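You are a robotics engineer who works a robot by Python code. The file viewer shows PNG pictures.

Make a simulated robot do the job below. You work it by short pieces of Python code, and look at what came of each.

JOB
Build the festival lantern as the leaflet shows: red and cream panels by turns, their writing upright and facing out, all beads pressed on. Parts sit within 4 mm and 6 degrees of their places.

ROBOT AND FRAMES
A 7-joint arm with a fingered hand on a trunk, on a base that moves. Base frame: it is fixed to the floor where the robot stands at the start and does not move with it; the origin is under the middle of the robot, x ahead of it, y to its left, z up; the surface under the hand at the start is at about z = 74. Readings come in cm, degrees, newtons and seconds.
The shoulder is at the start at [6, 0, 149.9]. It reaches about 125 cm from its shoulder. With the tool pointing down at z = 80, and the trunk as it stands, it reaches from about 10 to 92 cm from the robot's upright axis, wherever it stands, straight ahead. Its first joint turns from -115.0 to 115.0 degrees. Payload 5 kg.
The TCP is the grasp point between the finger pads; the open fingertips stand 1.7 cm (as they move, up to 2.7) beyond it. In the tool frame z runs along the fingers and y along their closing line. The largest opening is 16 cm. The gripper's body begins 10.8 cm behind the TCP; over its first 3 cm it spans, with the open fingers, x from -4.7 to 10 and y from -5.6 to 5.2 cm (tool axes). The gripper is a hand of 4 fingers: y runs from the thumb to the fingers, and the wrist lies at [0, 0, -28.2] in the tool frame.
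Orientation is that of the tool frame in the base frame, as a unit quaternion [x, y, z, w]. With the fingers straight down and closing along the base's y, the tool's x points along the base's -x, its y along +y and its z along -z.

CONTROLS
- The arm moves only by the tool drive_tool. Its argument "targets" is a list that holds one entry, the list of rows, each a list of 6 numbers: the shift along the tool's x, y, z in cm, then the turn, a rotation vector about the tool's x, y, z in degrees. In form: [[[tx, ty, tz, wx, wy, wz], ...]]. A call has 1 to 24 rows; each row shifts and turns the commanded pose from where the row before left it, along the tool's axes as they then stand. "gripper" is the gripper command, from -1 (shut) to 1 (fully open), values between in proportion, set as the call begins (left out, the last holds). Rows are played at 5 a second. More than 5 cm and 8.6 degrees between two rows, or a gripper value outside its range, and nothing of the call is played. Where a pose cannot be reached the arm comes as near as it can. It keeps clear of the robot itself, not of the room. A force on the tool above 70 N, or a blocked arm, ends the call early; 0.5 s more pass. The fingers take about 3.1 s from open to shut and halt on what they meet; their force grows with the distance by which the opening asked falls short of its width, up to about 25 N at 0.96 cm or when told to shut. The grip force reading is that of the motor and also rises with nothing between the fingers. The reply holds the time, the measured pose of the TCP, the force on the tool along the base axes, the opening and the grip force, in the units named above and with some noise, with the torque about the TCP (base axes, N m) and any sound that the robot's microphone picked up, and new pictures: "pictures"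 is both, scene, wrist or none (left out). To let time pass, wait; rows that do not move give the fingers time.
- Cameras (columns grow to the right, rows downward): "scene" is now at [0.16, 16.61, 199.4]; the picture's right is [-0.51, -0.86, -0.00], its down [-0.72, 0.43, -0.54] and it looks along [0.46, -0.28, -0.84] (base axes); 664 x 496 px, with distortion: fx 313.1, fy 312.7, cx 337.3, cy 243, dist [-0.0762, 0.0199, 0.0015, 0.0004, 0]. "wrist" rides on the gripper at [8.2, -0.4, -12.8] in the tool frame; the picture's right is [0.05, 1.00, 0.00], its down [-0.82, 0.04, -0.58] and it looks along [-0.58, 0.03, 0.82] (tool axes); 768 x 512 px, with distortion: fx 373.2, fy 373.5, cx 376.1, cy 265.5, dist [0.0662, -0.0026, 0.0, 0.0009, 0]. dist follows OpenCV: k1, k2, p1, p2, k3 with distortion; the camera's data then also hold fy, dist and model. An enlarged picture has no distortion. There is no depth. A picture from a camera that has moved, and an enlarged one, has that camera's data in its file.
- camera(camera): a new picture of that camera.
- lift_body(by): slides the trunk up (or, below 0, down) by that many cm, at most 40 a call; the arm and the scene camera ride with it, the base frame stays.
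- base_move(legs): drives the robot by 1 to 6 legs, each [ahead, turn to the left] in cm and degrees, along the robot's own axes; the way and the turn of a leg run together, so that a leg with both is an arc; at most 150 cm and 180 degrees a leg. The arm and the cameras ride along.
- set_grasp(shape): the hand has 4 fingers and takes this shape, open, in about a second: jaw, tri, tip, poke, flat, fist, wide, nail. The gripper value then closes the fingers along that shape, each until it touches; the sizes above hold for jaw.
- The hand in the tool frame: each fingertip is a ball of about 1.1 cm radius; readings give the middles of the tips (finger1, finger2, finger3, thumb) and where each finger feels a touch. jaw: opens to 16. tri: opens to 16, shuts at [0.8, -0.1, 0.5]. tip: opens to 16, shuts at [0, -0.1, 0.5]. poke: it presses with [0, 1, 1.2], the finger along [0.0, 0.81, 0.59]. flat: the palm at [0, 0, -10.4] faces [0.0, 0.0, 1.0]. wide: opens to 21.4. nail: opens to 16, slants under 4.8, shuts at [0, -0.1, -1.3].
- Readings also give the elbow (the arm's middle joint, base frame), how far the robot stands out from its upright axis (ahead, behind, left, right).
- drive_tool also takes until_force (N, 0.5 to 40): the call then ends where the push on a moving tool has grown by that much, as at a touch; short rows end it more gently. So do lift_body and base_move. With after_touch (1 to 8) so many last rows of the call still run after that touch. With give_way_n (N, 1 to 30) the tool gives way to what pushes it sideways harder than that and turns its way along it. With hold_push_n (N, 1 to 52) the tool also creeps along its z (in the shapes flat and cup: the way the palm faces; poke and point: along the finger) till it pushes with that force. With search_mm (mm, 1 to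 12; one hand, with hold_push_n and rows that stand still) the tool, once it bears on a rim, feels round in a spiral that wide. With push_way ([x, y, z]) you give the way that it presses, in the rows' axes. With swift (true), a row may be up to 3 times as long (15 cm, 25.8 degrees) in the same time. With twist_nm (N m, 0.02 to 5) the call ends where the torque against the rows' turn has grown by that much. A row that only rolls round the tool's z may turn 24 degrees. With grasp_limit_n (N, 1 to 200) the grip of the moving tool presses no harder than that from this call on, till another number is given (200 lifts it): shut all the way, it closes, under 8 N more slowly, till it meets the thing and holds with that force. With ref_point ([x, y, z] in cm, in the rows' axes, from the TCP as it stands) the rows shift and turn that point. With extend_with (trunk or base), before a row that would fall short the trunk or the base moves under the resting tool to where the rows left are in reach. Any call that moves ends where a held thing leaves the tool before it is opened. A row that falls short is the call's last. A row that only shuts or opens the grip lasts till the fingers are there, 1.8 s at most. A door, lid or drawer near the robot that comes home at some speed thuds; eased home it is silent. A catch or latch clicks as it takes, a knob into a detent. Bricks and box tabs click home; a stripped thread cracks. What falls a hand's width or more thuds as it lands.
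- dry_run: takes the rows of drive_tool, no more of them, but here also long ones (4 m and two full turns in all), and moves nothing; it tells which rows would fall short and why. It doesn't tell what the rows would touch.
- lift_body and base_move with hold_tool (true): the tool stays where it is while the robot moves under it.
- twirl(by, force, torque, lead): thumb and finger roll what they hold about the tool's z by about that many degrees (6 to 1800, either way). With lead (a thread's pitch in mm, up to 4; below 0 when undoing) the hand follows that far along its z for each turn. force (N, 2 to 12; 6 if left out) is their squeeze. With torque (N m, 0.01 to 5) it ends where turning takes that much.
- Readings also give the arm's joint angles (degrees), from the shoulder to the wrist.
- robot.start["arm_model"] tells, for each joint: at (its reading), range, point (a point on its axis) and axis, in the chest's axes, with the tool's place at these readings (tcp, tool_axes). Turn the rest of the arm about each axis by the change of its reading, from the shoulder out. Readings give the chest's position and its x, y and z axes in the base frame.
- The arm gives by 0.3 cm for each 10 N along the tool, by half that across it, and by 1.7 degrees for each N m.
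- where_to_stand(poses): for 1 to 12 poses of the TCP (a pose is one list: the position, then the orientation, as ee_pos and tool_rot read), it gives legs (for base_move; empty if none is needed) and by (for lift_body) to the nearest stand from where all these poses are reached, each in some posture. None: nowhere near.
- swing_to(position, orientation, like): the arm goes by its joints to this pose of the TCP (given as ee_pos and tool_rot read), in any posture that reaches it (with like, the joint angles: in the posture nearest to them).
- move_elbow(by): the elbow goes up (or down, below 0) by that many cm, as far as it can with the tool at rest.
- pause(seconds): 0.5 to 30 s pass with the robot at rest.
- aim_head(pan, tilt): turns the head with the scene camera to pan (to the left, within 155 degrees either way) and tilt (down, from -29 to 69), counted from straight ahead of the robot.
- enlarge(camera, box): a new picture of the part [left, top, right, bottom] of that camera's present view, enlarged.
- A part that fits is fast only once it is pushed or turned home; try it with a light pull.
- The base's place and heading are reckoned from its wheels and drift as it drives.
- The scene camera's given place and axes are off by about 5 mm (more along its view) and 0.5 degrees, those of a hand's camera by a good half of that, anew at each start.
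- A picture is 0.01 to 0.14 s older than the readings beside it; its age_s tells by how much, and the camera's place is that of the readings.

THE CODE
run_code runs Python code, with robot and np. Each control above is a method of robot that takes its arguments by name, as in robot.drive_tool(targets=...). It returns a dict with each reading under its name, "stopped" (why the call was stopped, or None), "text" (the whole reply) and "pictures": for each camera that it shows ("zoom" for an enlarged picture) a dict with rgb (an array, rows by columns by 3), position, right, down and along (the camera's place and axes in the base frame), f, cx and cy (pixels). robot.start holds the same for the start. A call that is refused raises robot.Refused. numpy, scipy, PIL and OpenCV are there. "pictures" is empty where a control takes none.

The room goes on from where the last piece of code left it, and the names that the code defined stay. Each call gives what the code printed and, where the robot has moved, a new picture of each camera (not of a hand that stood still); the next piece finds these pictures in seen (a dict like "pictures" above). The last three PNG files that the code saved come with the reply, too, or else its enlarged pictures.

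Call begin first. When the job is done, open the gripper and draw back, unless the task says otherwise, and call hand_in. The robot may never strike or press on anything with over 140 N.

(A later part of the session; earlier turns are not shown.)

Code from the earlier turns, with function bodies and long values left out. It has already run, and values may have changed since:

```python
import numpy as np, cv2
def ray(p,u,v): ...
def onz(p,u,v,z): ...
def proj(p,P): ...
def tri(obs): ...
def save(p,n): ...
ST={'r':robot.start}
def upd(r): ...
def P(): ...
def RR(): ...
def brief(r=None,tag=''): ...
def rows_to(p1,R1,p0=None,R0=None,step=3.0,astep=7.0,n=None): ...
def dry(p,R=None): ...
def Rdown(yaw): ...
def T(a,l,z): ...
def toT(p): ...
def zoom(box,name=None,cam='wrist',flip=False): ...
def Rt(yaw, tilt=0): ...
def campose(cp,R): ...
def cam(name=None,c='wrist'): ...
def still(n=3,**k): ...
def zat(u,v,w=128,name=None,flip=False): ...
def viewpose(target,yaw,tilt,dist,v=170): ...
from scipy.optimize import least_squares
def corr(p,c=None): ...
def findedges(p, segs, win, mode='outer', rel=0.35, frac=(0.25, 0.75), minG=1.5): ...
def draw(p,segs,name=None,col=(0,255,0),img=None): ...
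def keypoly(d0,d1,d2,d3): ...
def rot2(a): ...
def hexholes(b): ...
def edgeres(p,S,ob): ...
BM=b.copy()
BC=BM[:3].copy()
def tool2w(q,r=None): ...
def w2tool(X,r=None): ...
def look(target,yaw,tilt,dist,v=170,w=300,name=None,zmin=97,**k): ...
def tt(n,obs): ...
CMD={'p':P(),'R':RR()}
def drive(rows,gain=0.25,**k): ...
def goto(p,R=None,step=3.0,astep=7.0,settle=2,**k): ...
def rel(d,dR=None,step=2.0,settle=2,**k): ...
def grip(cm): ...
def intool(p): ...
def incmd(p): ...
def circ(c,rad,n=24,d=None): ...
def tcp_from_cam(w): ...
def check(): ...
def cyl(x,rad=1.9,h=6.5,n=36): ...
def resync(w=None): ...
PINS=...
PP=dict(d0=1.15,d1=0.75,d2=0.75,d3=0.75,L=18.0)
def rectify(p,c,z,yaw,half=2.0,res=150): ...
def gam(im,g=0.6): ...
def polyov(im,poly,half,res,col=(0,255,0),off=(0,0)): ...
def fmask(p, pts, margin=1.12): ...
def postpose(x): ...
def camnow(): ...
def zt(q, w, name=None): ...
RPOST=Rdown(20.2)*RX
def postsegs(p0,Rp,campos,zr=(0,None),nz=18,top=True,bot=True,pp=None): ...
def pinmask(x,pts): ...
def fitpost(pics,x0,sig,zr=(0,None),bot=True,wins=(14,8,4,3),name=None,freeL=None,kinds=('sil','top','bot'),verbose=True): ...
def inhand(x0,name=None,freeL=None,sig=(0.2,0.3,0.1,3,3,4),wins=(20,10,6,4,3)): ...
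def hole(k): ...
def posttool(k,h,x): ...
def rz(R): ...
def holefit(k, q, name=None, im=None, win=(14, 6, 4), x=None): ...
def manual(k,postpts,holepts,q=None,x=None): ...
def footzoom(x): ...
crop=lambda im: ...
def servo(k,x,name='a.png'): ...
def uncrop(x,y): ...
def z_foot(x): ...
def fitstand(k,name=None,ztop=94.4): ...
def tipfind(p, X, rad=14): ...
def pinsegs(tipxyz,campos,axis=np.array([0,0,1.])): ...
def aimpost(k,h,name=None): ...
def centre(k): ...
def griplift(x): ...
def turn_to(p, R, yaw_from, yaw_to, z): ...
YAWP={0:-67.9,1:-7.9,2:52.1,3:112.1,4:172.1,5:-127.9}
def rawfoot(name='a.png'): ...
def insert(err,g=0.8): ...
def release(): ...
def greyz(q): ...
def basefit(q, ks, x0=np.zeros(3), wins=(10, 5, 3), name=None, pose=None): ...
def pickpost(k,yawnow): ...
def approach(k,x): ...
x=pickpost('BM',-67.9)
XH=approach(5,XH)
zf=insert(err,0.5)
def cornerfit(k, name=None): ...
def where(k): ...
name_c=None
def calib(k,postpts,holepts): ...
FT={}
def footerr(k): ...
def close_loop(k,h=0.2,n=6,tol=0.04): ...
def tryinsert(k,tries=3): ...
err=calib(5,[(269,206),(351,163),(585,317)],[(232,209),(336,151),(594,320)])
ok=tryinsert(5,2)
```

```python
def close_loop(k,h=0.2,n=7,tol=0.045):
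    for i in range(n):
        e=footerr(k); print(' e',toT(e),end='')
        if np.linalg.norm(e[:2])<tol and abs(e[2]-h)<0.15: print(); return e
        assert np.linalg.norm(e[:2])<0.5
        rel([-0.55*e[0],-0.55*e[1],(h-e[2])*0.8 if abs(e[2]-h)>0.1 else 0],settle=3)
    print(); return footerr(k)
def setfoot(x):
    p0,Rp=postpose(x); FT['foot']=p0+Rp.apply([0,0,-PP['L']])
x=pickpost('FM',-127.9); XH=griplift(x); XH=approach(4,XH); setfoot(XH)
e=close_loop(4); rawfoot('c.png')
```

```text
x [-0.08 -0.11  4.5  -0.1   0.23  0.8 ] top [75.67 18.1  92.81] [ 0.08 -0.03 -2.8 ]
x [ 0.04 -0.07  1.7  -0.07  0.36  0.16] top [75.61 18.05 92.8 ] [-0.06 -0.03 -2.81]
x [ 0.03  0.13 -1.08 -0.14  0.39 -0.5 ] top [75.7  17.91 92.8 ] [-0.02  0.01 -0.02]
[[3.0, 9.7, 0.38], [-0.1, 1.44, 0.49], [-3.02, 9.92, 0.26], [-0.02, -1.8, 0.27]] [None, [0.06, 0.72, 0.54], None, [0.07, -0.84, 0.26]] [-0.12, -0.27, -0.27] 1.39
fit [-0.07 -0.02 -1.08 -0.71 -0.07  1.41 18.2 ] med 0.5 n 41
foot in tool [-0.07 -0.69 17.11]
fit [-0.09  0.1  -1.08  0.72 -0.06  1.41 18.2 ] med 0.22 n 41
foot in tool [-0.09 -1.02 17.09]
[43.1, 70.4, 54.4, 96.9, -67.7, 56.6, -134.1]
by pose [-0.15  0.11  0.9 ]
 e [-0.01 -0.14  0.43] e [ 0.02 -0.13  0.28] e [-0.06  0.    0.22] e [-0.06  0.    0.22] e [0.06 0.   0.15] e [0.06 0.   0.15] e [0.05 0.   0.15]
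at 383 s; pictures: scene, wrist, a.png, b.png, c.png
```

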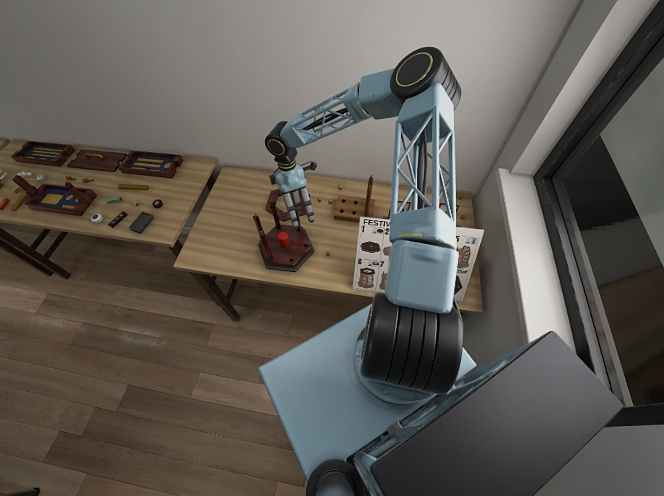

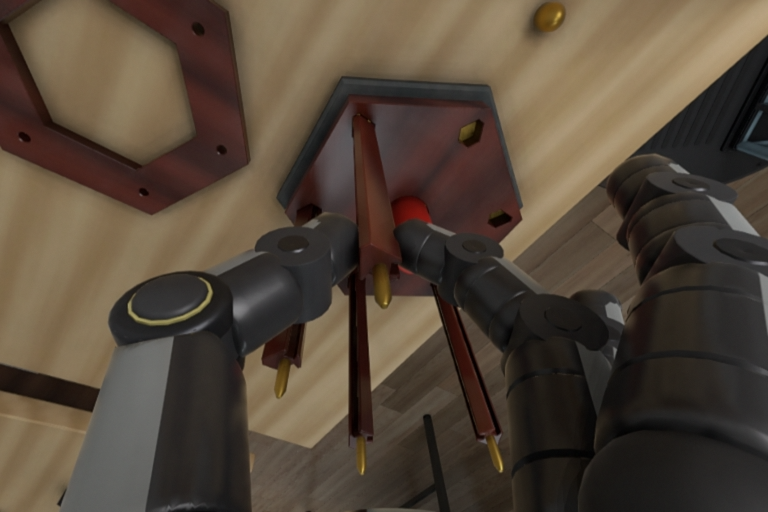

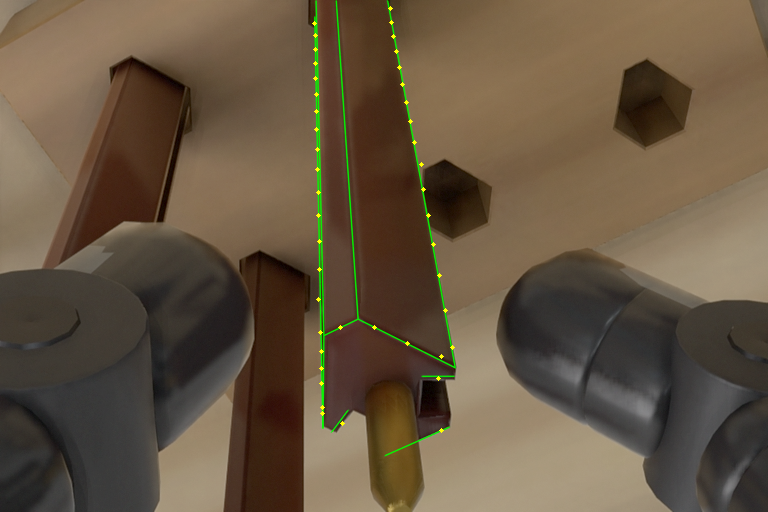

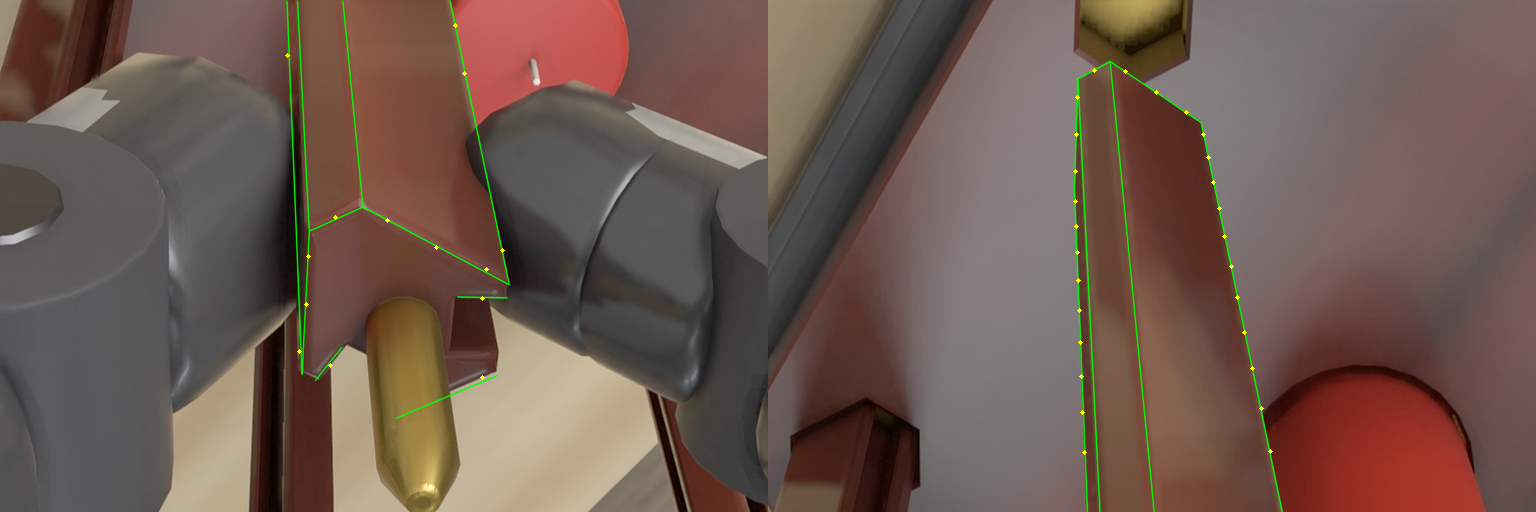

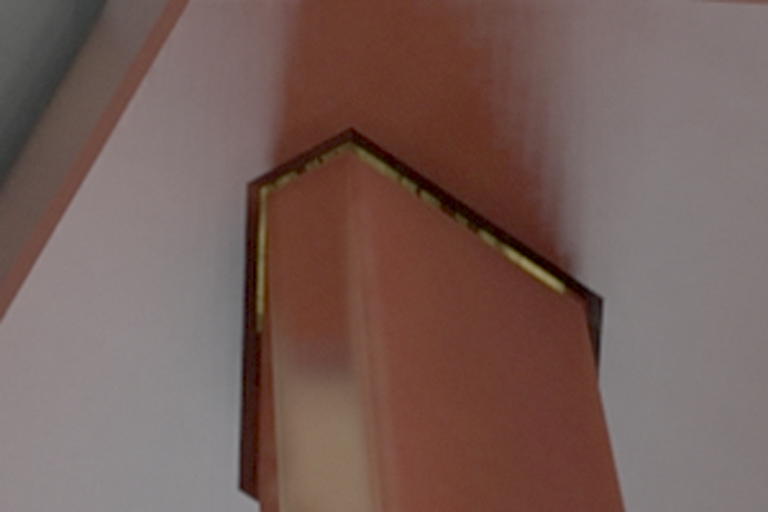

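```python
zf=insert(np.zeros(3))
if zf>76.7:
    print('on rim',toT(footerr(4))); rel([0,0,0.5],settle=3); ok=tryinsert(4,2)
else: ok=True
if ok:
    release()
    x=pickpost('BR',172.1); XH=griplift(x); XH=approach(3,XH); setfoot(XH)
    e=close_loop(3); rawfoot('c.png')
```

```text
STOPPED/RESYNC: stopped in row 20: the force on the tool changed by as much as was asked; the commanded pose now lies on the row's line, as far along as the tool got [-0.05  0.03  0.84  0.04 -0.    0.04] []
cmd [62.09 39.69 93.45] read [62.08 39.64 93.52] cam [62.1  39.75 93.38] rot err cam [-0.  0. -0.] F [-1.0, -0.5, 1.7] gap 1.36 19.8
[-0.07, 0.24, 1.18] foot z 76.26267018491207
x [ 0.03 -0.02  4.5  -0.51  0.51 -0.34] top [81.58 12.45 92.81] [ 0.01  0.1  -2.8 ]
x [-0.06 -0.03  1.7  -1.02 -0.18  3.15] top [81.54 12.49 92.81] [ 0.03 -0.06 -2.8 ]
x [-0.07  0.08 -1.05 -0.75  0.02  0.4 ] top [81.57 12.49 92.81] [ 0.03 -0.08 -0.05]
[[2.99, 9.55, 0.36], [0.03, 1.55, 0.63], [-3.02, 9.55, 0.43], [0.04, -1.84, 0.31]] [None, [0.03, 0.79, 0.48], None, [-0.01, -0.74, 0.45]] [0.21, 0.25, 0.2] 1.27
fit [-0.12  0.08 -1.06  0.32  0.11  0.79 18.2 ] med 0.64 n 40
foot in tool [-0.08 -0.91 17.11]
fit [-0.16  0.11 -1.06  0.79  0.15  1.28 18.2 ] med 0.47 n 42
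foot in tool [-0.09 -1.03 17.1 ]
[41.9, 58.6, 43.0, 112.3, -62.0, 37.5, -72.2]
by pose [-0.07  0.12  1.02]
 e [-0.13 -0.04  0.14] e [ 0.   -0.08  0.35] e [-0.08  0.05  0.05] e [-0.05 -0.    0.23] e [0.04 0.07 0.14] e [-0.04 -0.06  0.15] e [-0.04 -0.05  0.14]
at 435 s; pictures: scene, wrist, a.png, b.png, c.png
```

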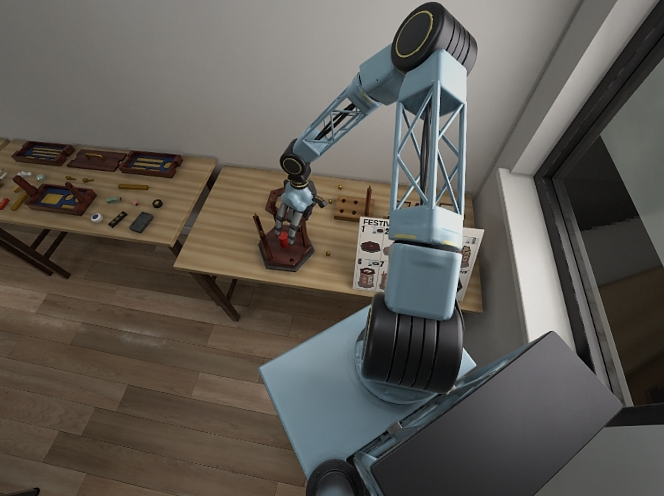

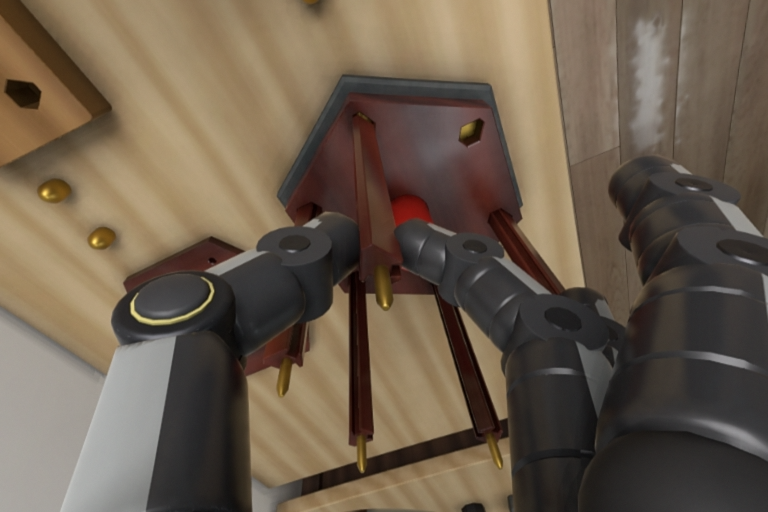

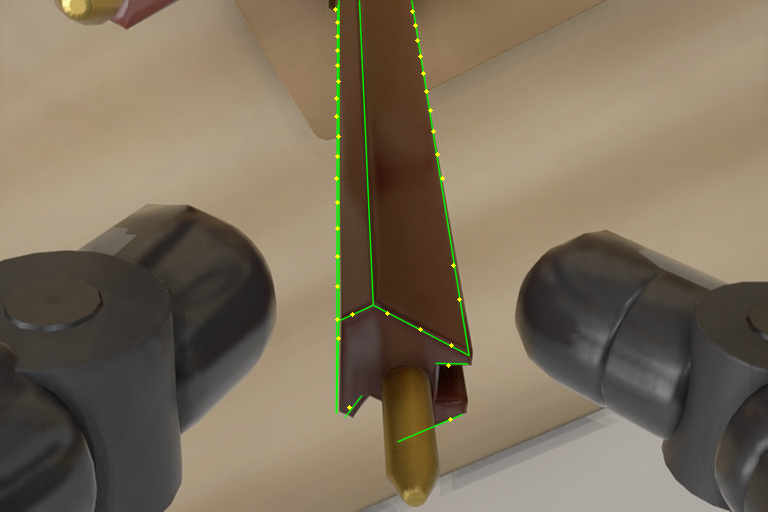

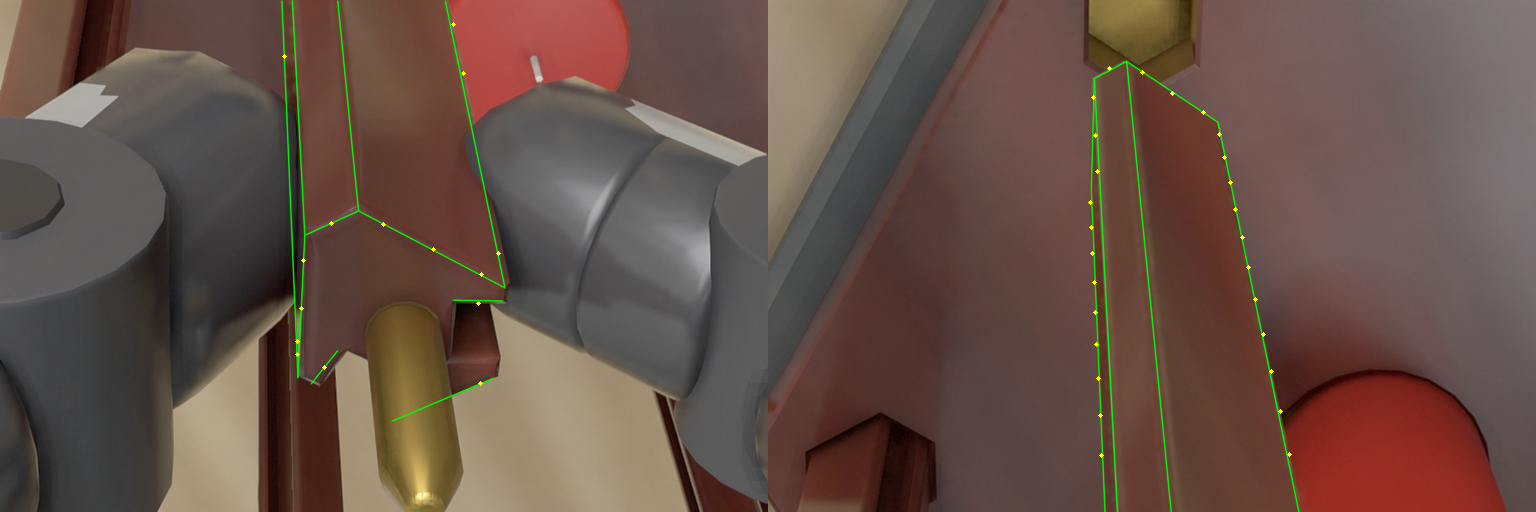

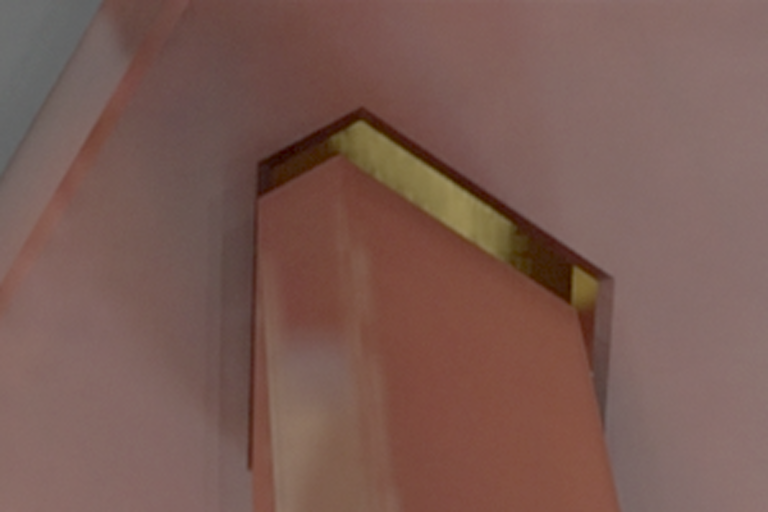

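```python
err=calib(3,[(258,198),(341,154),(576,308)],[(258,162),(362,106),(613,277)])
ok=tryinsert(3,3)
if ok:
    release()
    x=pickpost('FR',112.1); XH=griplift(x); XH=approach(2,XH); setfoot(XH)
    rawfoot('c.png')
```

```text
foot [54.87 35.28 78.43] 0.5 1.001 hole [54.76 35.3  78.14] -0.1 1.004 model [54.62 35.26 78.14]
foot in tool [-0.07 -1.07 17.1 ]
err [ 0.11 -0.02  0.29] foot ref [-0.1  -1.06 17.1 ]
 e [ 0.11 -0.02  0.29] e [7.9  0.2  0.12]Traceback (most recent call last):
  File "code59", line 3, in <module>
    ok=tryinsert(3,3)
  File "code56", line 23, in tryinsert
    e=close_loop(k)
  File "code57", line 6, in close_loop
    assert np.linalg.norm(e[:2])<0.5
           ^^^^^^^^^^^^^^^^^^^^^^^^^
AssertionError
at 436 s; pictures: scene, wrist, 646_zoom.png, 648_zoom.png, 651_zoom.png
```

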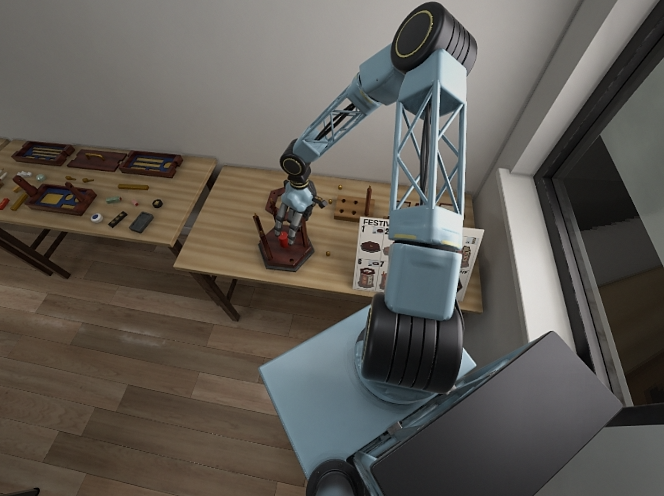

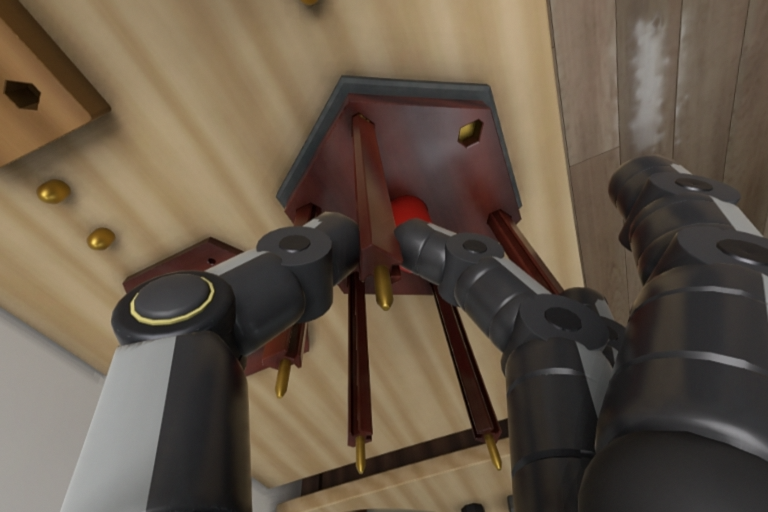

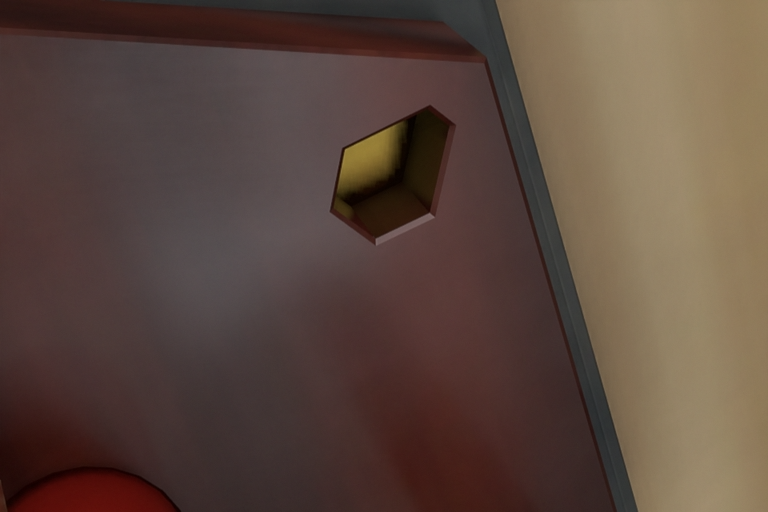

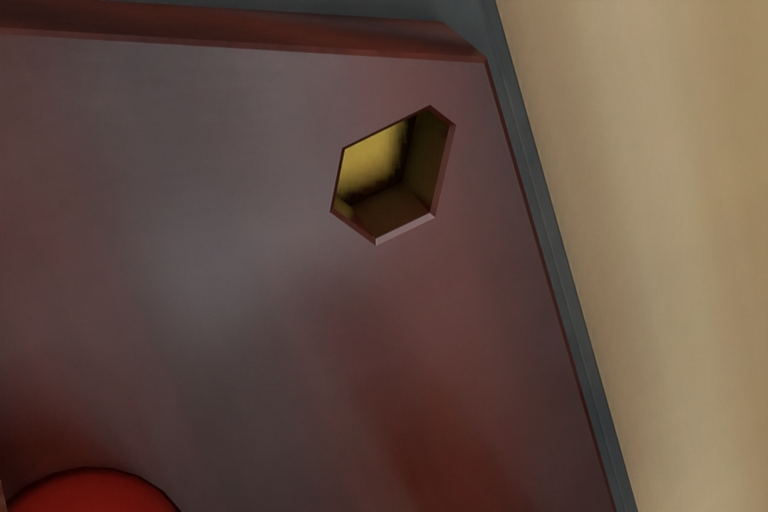

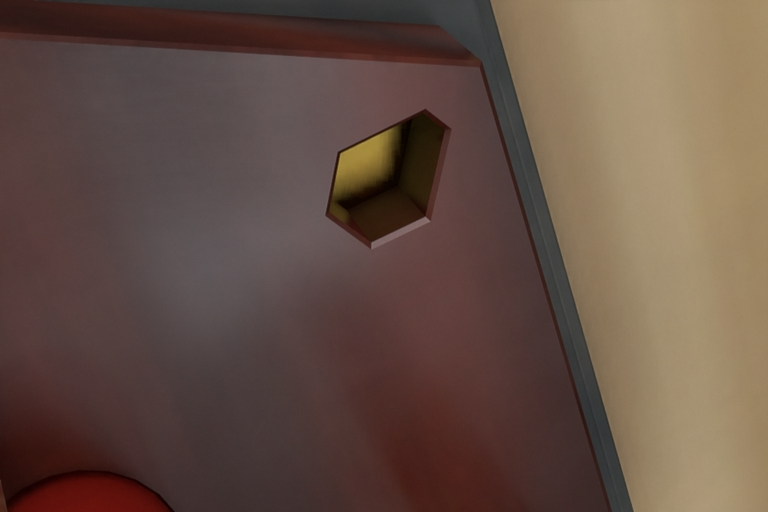

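```python
def basefit(q,ks,x0=np.zeros(3),wins=(16,7,4,3),name=None,pose=None):
    w,p_,R_=camnow() if pose is None else pose
    S0=hexholes(BM); S0=np.concatenate([S0[6*k:6*k+6] for k in ks])
    segs=lambda d:R_.inv().apply((S0+d).reshape(-1,3)-p_).reshape(-1,2,3)
    d=x0.copy()
    for it,wn in enumerate(wins):
        ob=findedges(q,segs(d),wn,'max' if it==0 else 'outer',rel=0.2)
        s=least_squares(lambda d:np.r_[edgeres(q,segs(d),ob),d[2]/0.02,d[:2]/0.3],d,loss='soft_l1'); d=s.x
    basefit.q=(len(ob),float(np.median(np.abs(s.fun[:-3]))))
    if name: draw(q,segs(d),name)
    return d,p_,R_
name_c='b.png'; print(toT(footerr(3)),basefit.q); name_c=None
rawfoot('c.png')
```

```text
[0.   0.05 0.12] (6, 0.6367480121464193)
at 436 s; pictures: b.png, c.png
```

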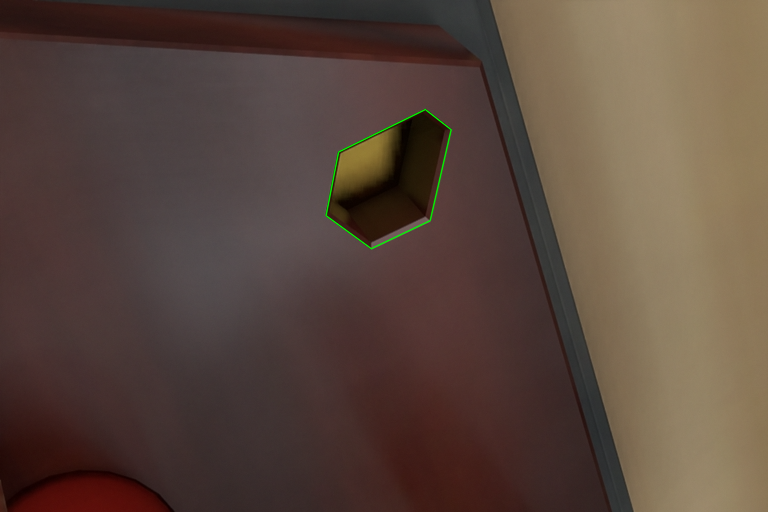

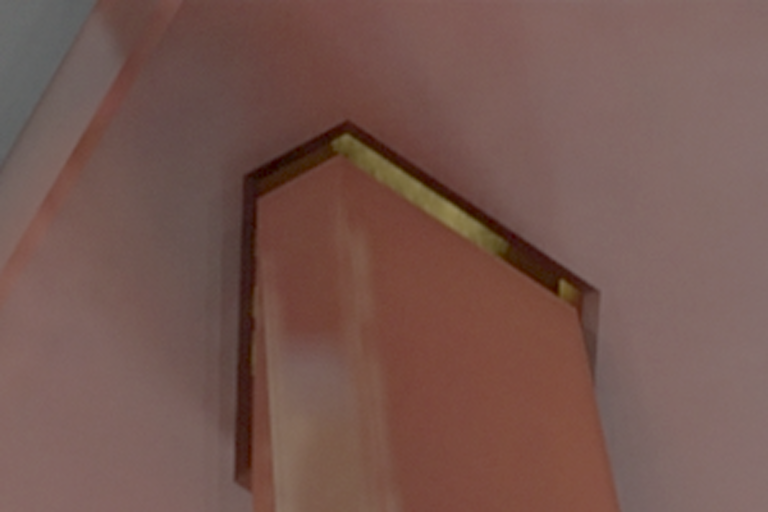

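```python
zf=insert(np.zeros(3))
if zf>76.7:
    print('on rim',toT(footerr(3))); rel([0,0,0.5],settle=3); ok=tryinsert(3,2)
else: ok=True
if ok:
    release()
    x=pickpost('FR',112.1); XH=griplift(x); XH=approach(2,XH); setfoot(XH)
    name_c='a.png'; print(toT(footerr(2)),basefit.q); name_c=None
    rawfoot('c.png')
```

```text
STOPPED/RESYNC: stopped in row 21: the force on the tool changed by as much as was asked; the commanded pose now lies on the row's line, as far along as the tool got [-0.02  0.01  0.46  0.13 -0.08  0.34] []
cmd [54.71 35.07 93.29] read [54.67 34.95 93.49] cam [54.6  35.04 93.31] rot err cam [-0.16  0.09 -0.01] F [0.3, -0.3, 1.1] gap 1.27 19.4
[-0.15, 0.24, 1.23] foot z 76.17509541020925
x [-0.06  0.05  4.37 -0.33  0.52 -1.  ] top [75.57 12.5  92.8 ] [ 0.14  0.1  -2.67]
x [-0.06 -0.01  1.85 -0.43  0.14 -0.98] top [75.54 12.49 92.8 ] [ 0.05 -0.05 -2.95]
x [-0.09  0.07 -1.   -0.38  0.2  -0.92] top [75.61 12.43 92.8 ] [ 0.05 -0.09 -0.1 ]
x [ 0.05  0.15 -1.11 -0.36  0.06 -0.74] top [75.58 12.53 92.8 ] [-0.03  0.05  0.02]
[[3.07, 10.25, 0.12], [-0.02, 1.55, 0.63], [-2.97, 10.09, 0.18], [0.0, -1.64, 0.35]] [None, [0.03, 0.93, 0.45], None, [0.03, -0.71, 0.37]] [0.24, -0.35, -0.01] 1.12
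fit [-0.04  0.24 -1.12  0.3   0.01  0.89 18.2 ] med 0.41 n 39
foot in tool [-0.02 -0.75 17.06]
fit [-0.04  0.24 -1.12  0.33  0.02  0.87 18.2 ] med 0.41 n 41
foot in tool [-0.02 -0.75 17.05]
[20.8, 48.6, 24.7, 120.1, -53.5, 20.1, -5.6]
by pose [-0.15 -0.27  0.93]
[0.03 0.28 0.43] (4, 0.5150750247002192)
at 480 s; pictures: scene, wrist, b.png, a.png, c.png
```

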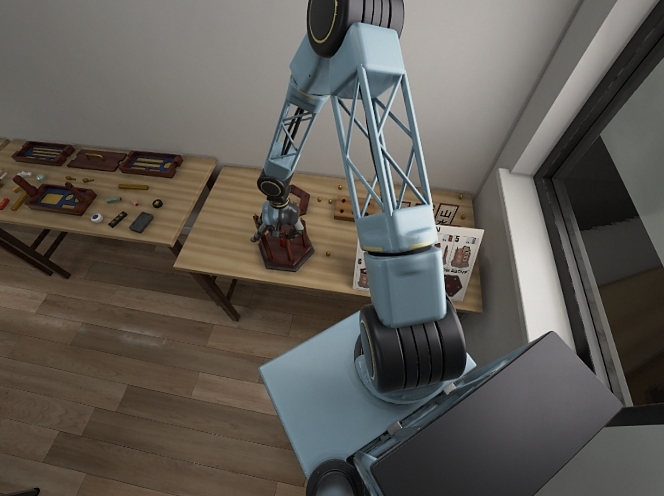

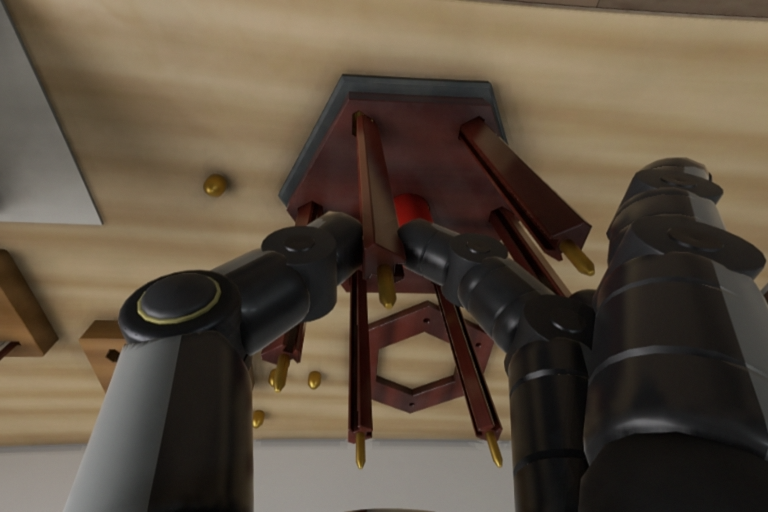

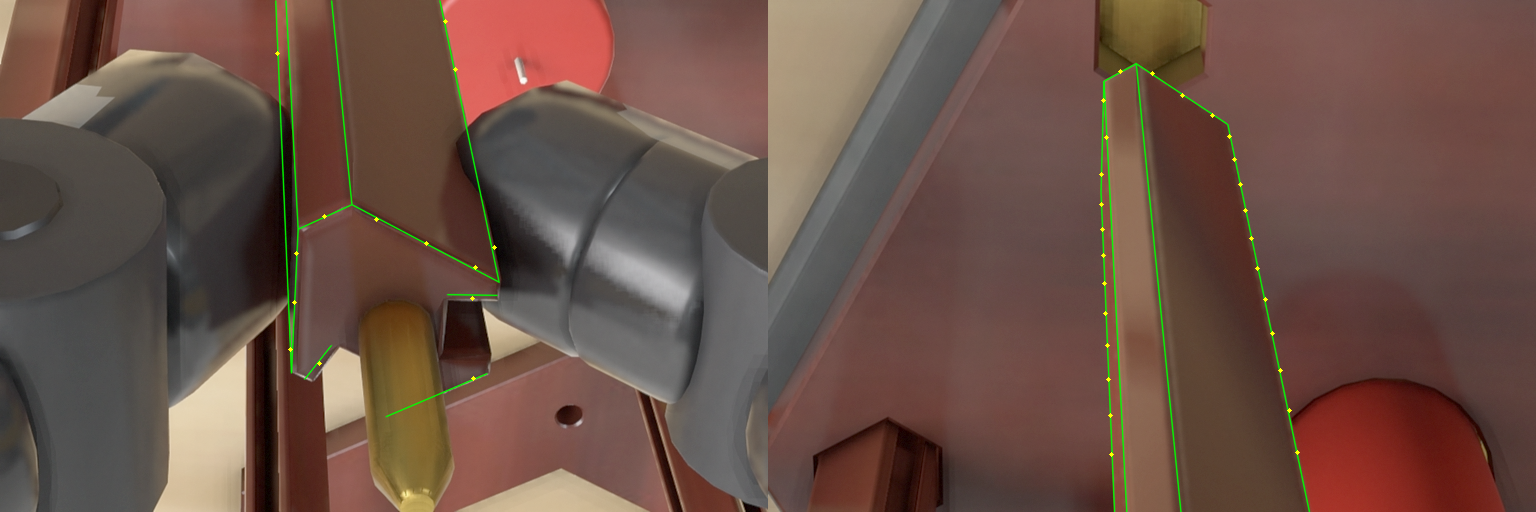

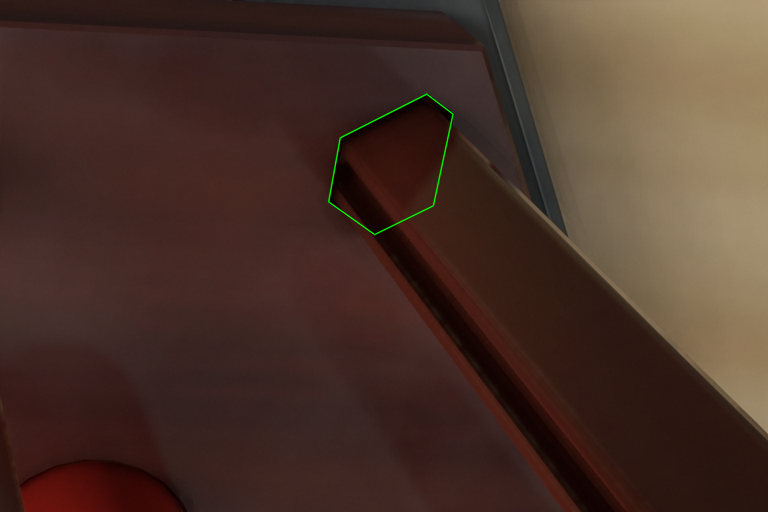

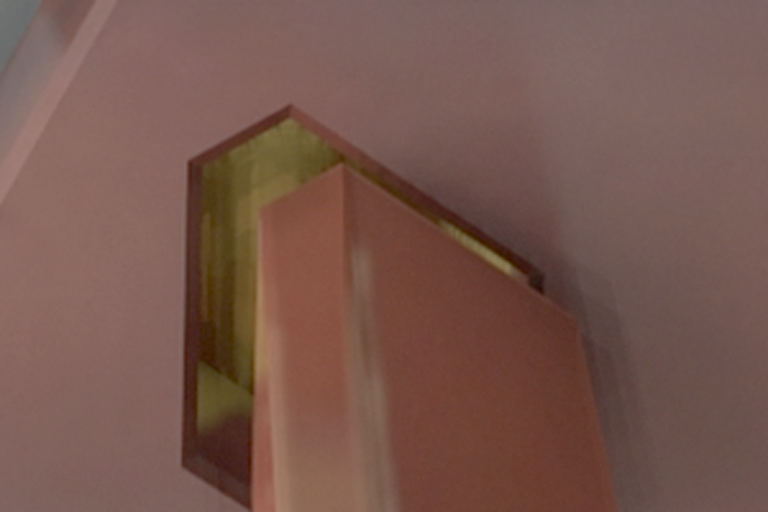

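```python
err=calib(2,[(260,209),(343,165),(578,319)],[(188,161),(292,103),(545,274)])
e=close_loop(2); rawfoot('c.png')
zf=insert(np.zeros(3))
if zf<76.7: release()
```

```text
foot [47.25 39.62 78.57] 0.1 1.001 hole [47.2  39.36 78.14] -0.2 1.007 model [47.2  39.41 78.14]
foot in tool [-0.03 -0.75 17.06]
err [0.05 0.25 0.43] foot ref [-0.04 -0.78 17.05]
 e [0.05 0.25 0.43] e [0.06 0.12 0.2 ] e [-0.02 -0.01  0.24]
STOPPED/RESYNC: stopped in row 20: the force on the tool changed by as much as was asked; the commanded pose now lies on the row's line, as far along as the tool got [ 0.07 -0.06  0.89 -0.21  0.09  0.04] []
cmd [47.27 39.22 93.42] read [47.3  39.24 93.52] cam [47.24 39.21 93.31] rot err cam [ 0.01  0.   -0.  ] F [-0.1, -0.3, 0.9] gap 1.18 20.2
[0.15, -0.22, 0.38] foot z 76.24234200233975
at 493 s; pictures: scene, wrist, c.png, b.png
```

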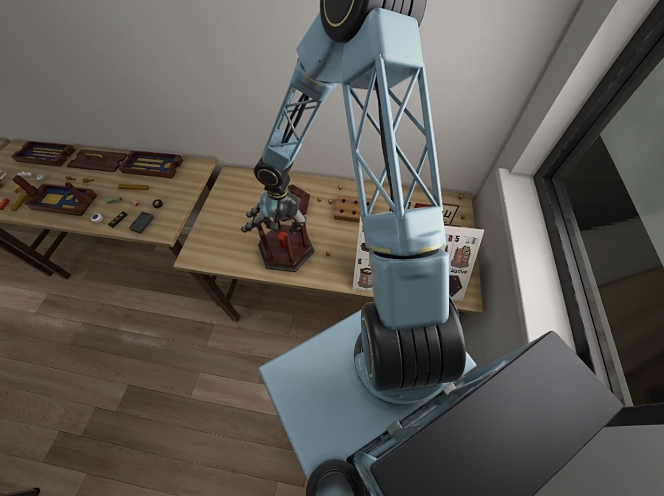

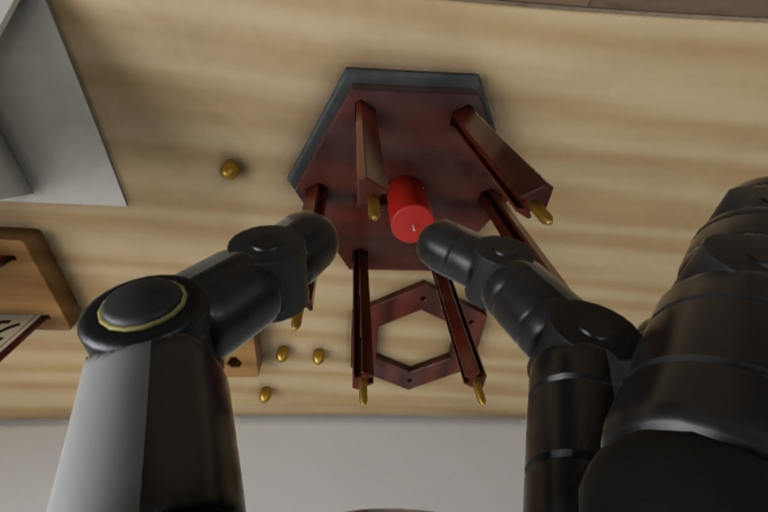

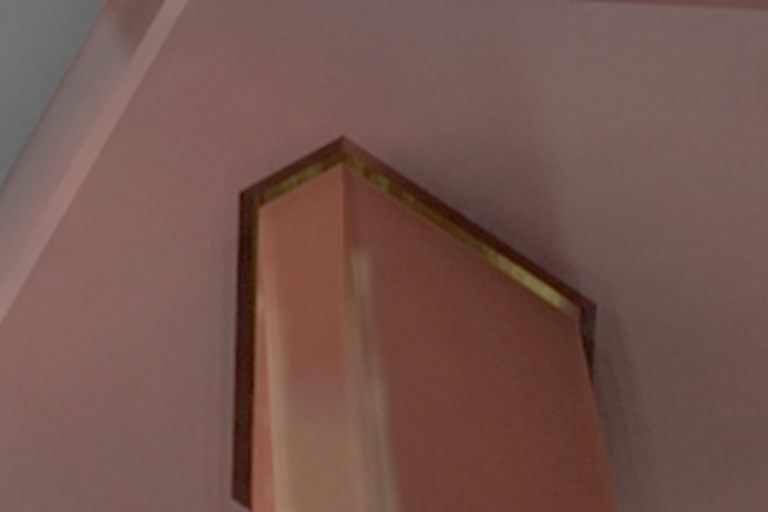

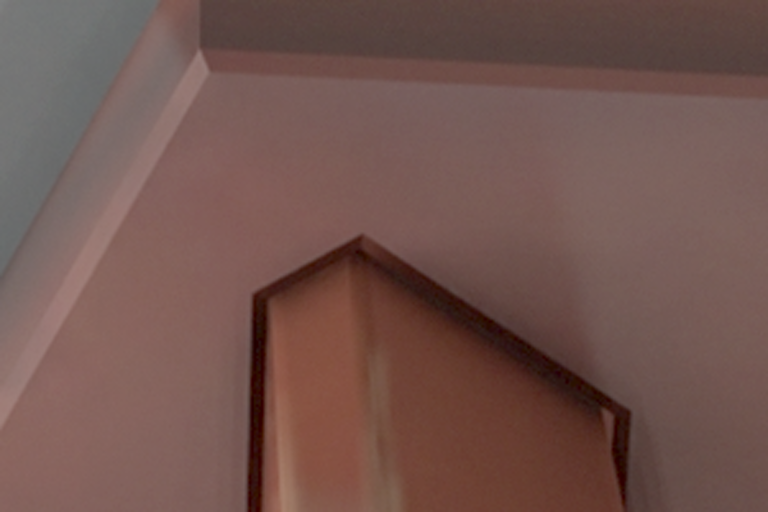

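```python
def tips_overlay(z,zt_=96.8):
    im=gam(z['rgb'],0.8)
    for k in range(6):
        u=proj(z,np.r_[hole(k)[:2],zt_]); cv2.drawMarker(im,(int(round(u[0])),int(round(u[1]))),(0,255,0),cv2.MARKER_CROSS,7); cv2.putText(im,str(k),(int(u[0])+14,int(u[1])),0,0.5,(0,255,0))
    return im
def tipcrops(zt_=96.8):
    w=corr(cam()); out=[];pics=[]
    for k in range(6):
        X=np.r_[hole(k)[:2],zt_]; u=proj(w,X); z=corr(zat(u[0],u[1],128)); u=proj(z,X); im=gam(z['rgb'],0.8)
        cv2.drawMarker(im,(int(round(u[0])),int(round(u[1]))),(0,255,0),cv2.MARKER_CROSS,9)
        x0=int(np.clip(u[0]-128,0,512)); y0=int(np.clip(u[1]-128,0,256))
        out.append(im[y0:y0+256,x0:x0+256]); pics.append((z,x0,y0))
    return np.concatenate(out,1),pics
goto([*CMD['p'][:2],106],settle=0)
upd(robot.set_grasp(shape='jaw'))
LT=np.r_[BC[:2],96.8]
p,R=viewpose(LT,51.3,25,27,170); print(toT(p)); goto(p,R,settle=3)
w=corr(cam()); u=proj(w,LT); z=corr(zat(u[0],u[1],440)); save(tips_overlay(z),'a.png'); s1,pics1=tipcrops()
p,R=viewpose(LT,-38.7,5,27,170); print(toT(p)); goto(p,R,settle=3); s2,pics2=tipcrops()
save(np.concatenate([s1,s2],0),'b.png')
```

```text
[ 58.44  44.16 108.67]
[ 54.9   44.12 109.3 ]
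Traceback (most recent call last):
  File "code63", line 20, in <module>
    p,R=viewpose(LT,-38.7,5,27,170); print(toT(p)); goto(p,R,settle=3); s2,pics2=tipcrops()
                                                                                 ~~~~~~~~^^
  File "code63", line 10, in tipcrops
    X=np.r_[hole(k)[:2],zt_]; u=proj(w,X); z=corr(zat(u[0],u[1],128)); u=proj(z,X); im=gam(z['rgb'],0.8)
                                                  ~~~^^^^^^^^^^^^^^^
  File "code9", line 4, in zat
    return zoom([u-w/2,v-h/2,u+w/2,v+h/2],name,flip=flip)
  File "code6", line 4, in zoom
    z=robot.enlarge(camera=cam,box=[int(b) for b in box])['pictures']['zoom']
      ~~~~~~~~~~~~~^^^^^^^^^^^^^^^^^^^^^^^^^^^^^^^^^^^^^^
Refused: -21 is not a number from 0 to 512
at 500 s; pictures: scene, wrist, a.png
```

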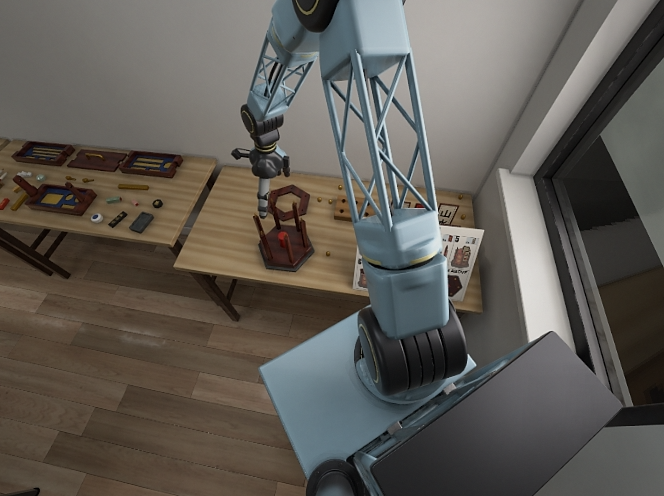

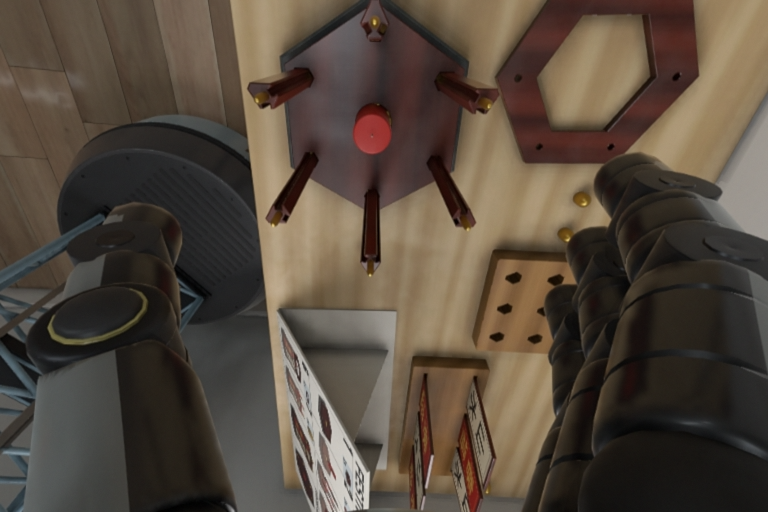

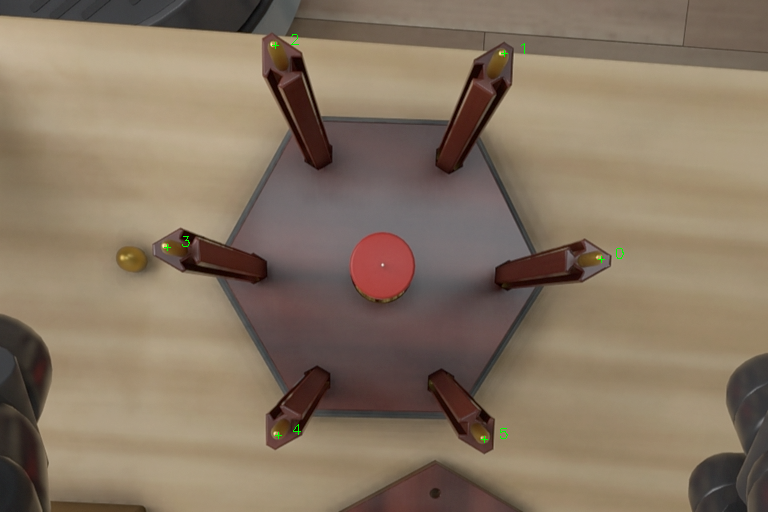

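```python
def zat(u,v,w=128,name=None,flip=False):
    h=w*2/3; u=np.clip(u,w/2,768-w/2); v=np.clip(v,h/2,512-h/2)
    return zoom([u-w/2,v-h/2,u+w/2,v+h/2],name,flip=flip)
s2,pics2=tipcrops(); save(np.concatenate([s1,s2],0),'a.png')
print('base check',toT(basefit(intool(zat(372,130,260)),[0,1,2,3,4,5],wins=(6,4,3))[0]))
goto(T(72,20,110),Rdown(-39.5)); goto(T(73,0,106),Rdown(-39.5),settle=3)
w=corr(cam()); u=proj(w,T(69,0,88)); PA1=corr(zat(u[0],u[1],330,'b.png')); print(ST['r']['joint angles'],ST['r']['elbow'])
```

```text
base check [-0.14 -0.1   0.  ]
[52.6, 44.7, 14.5, 100.2, -16.9, 37.4, 11.0] [29.68, -29.58, 168.21]
at 505 s; pictures: scene, wrist, a.png, b.png
```

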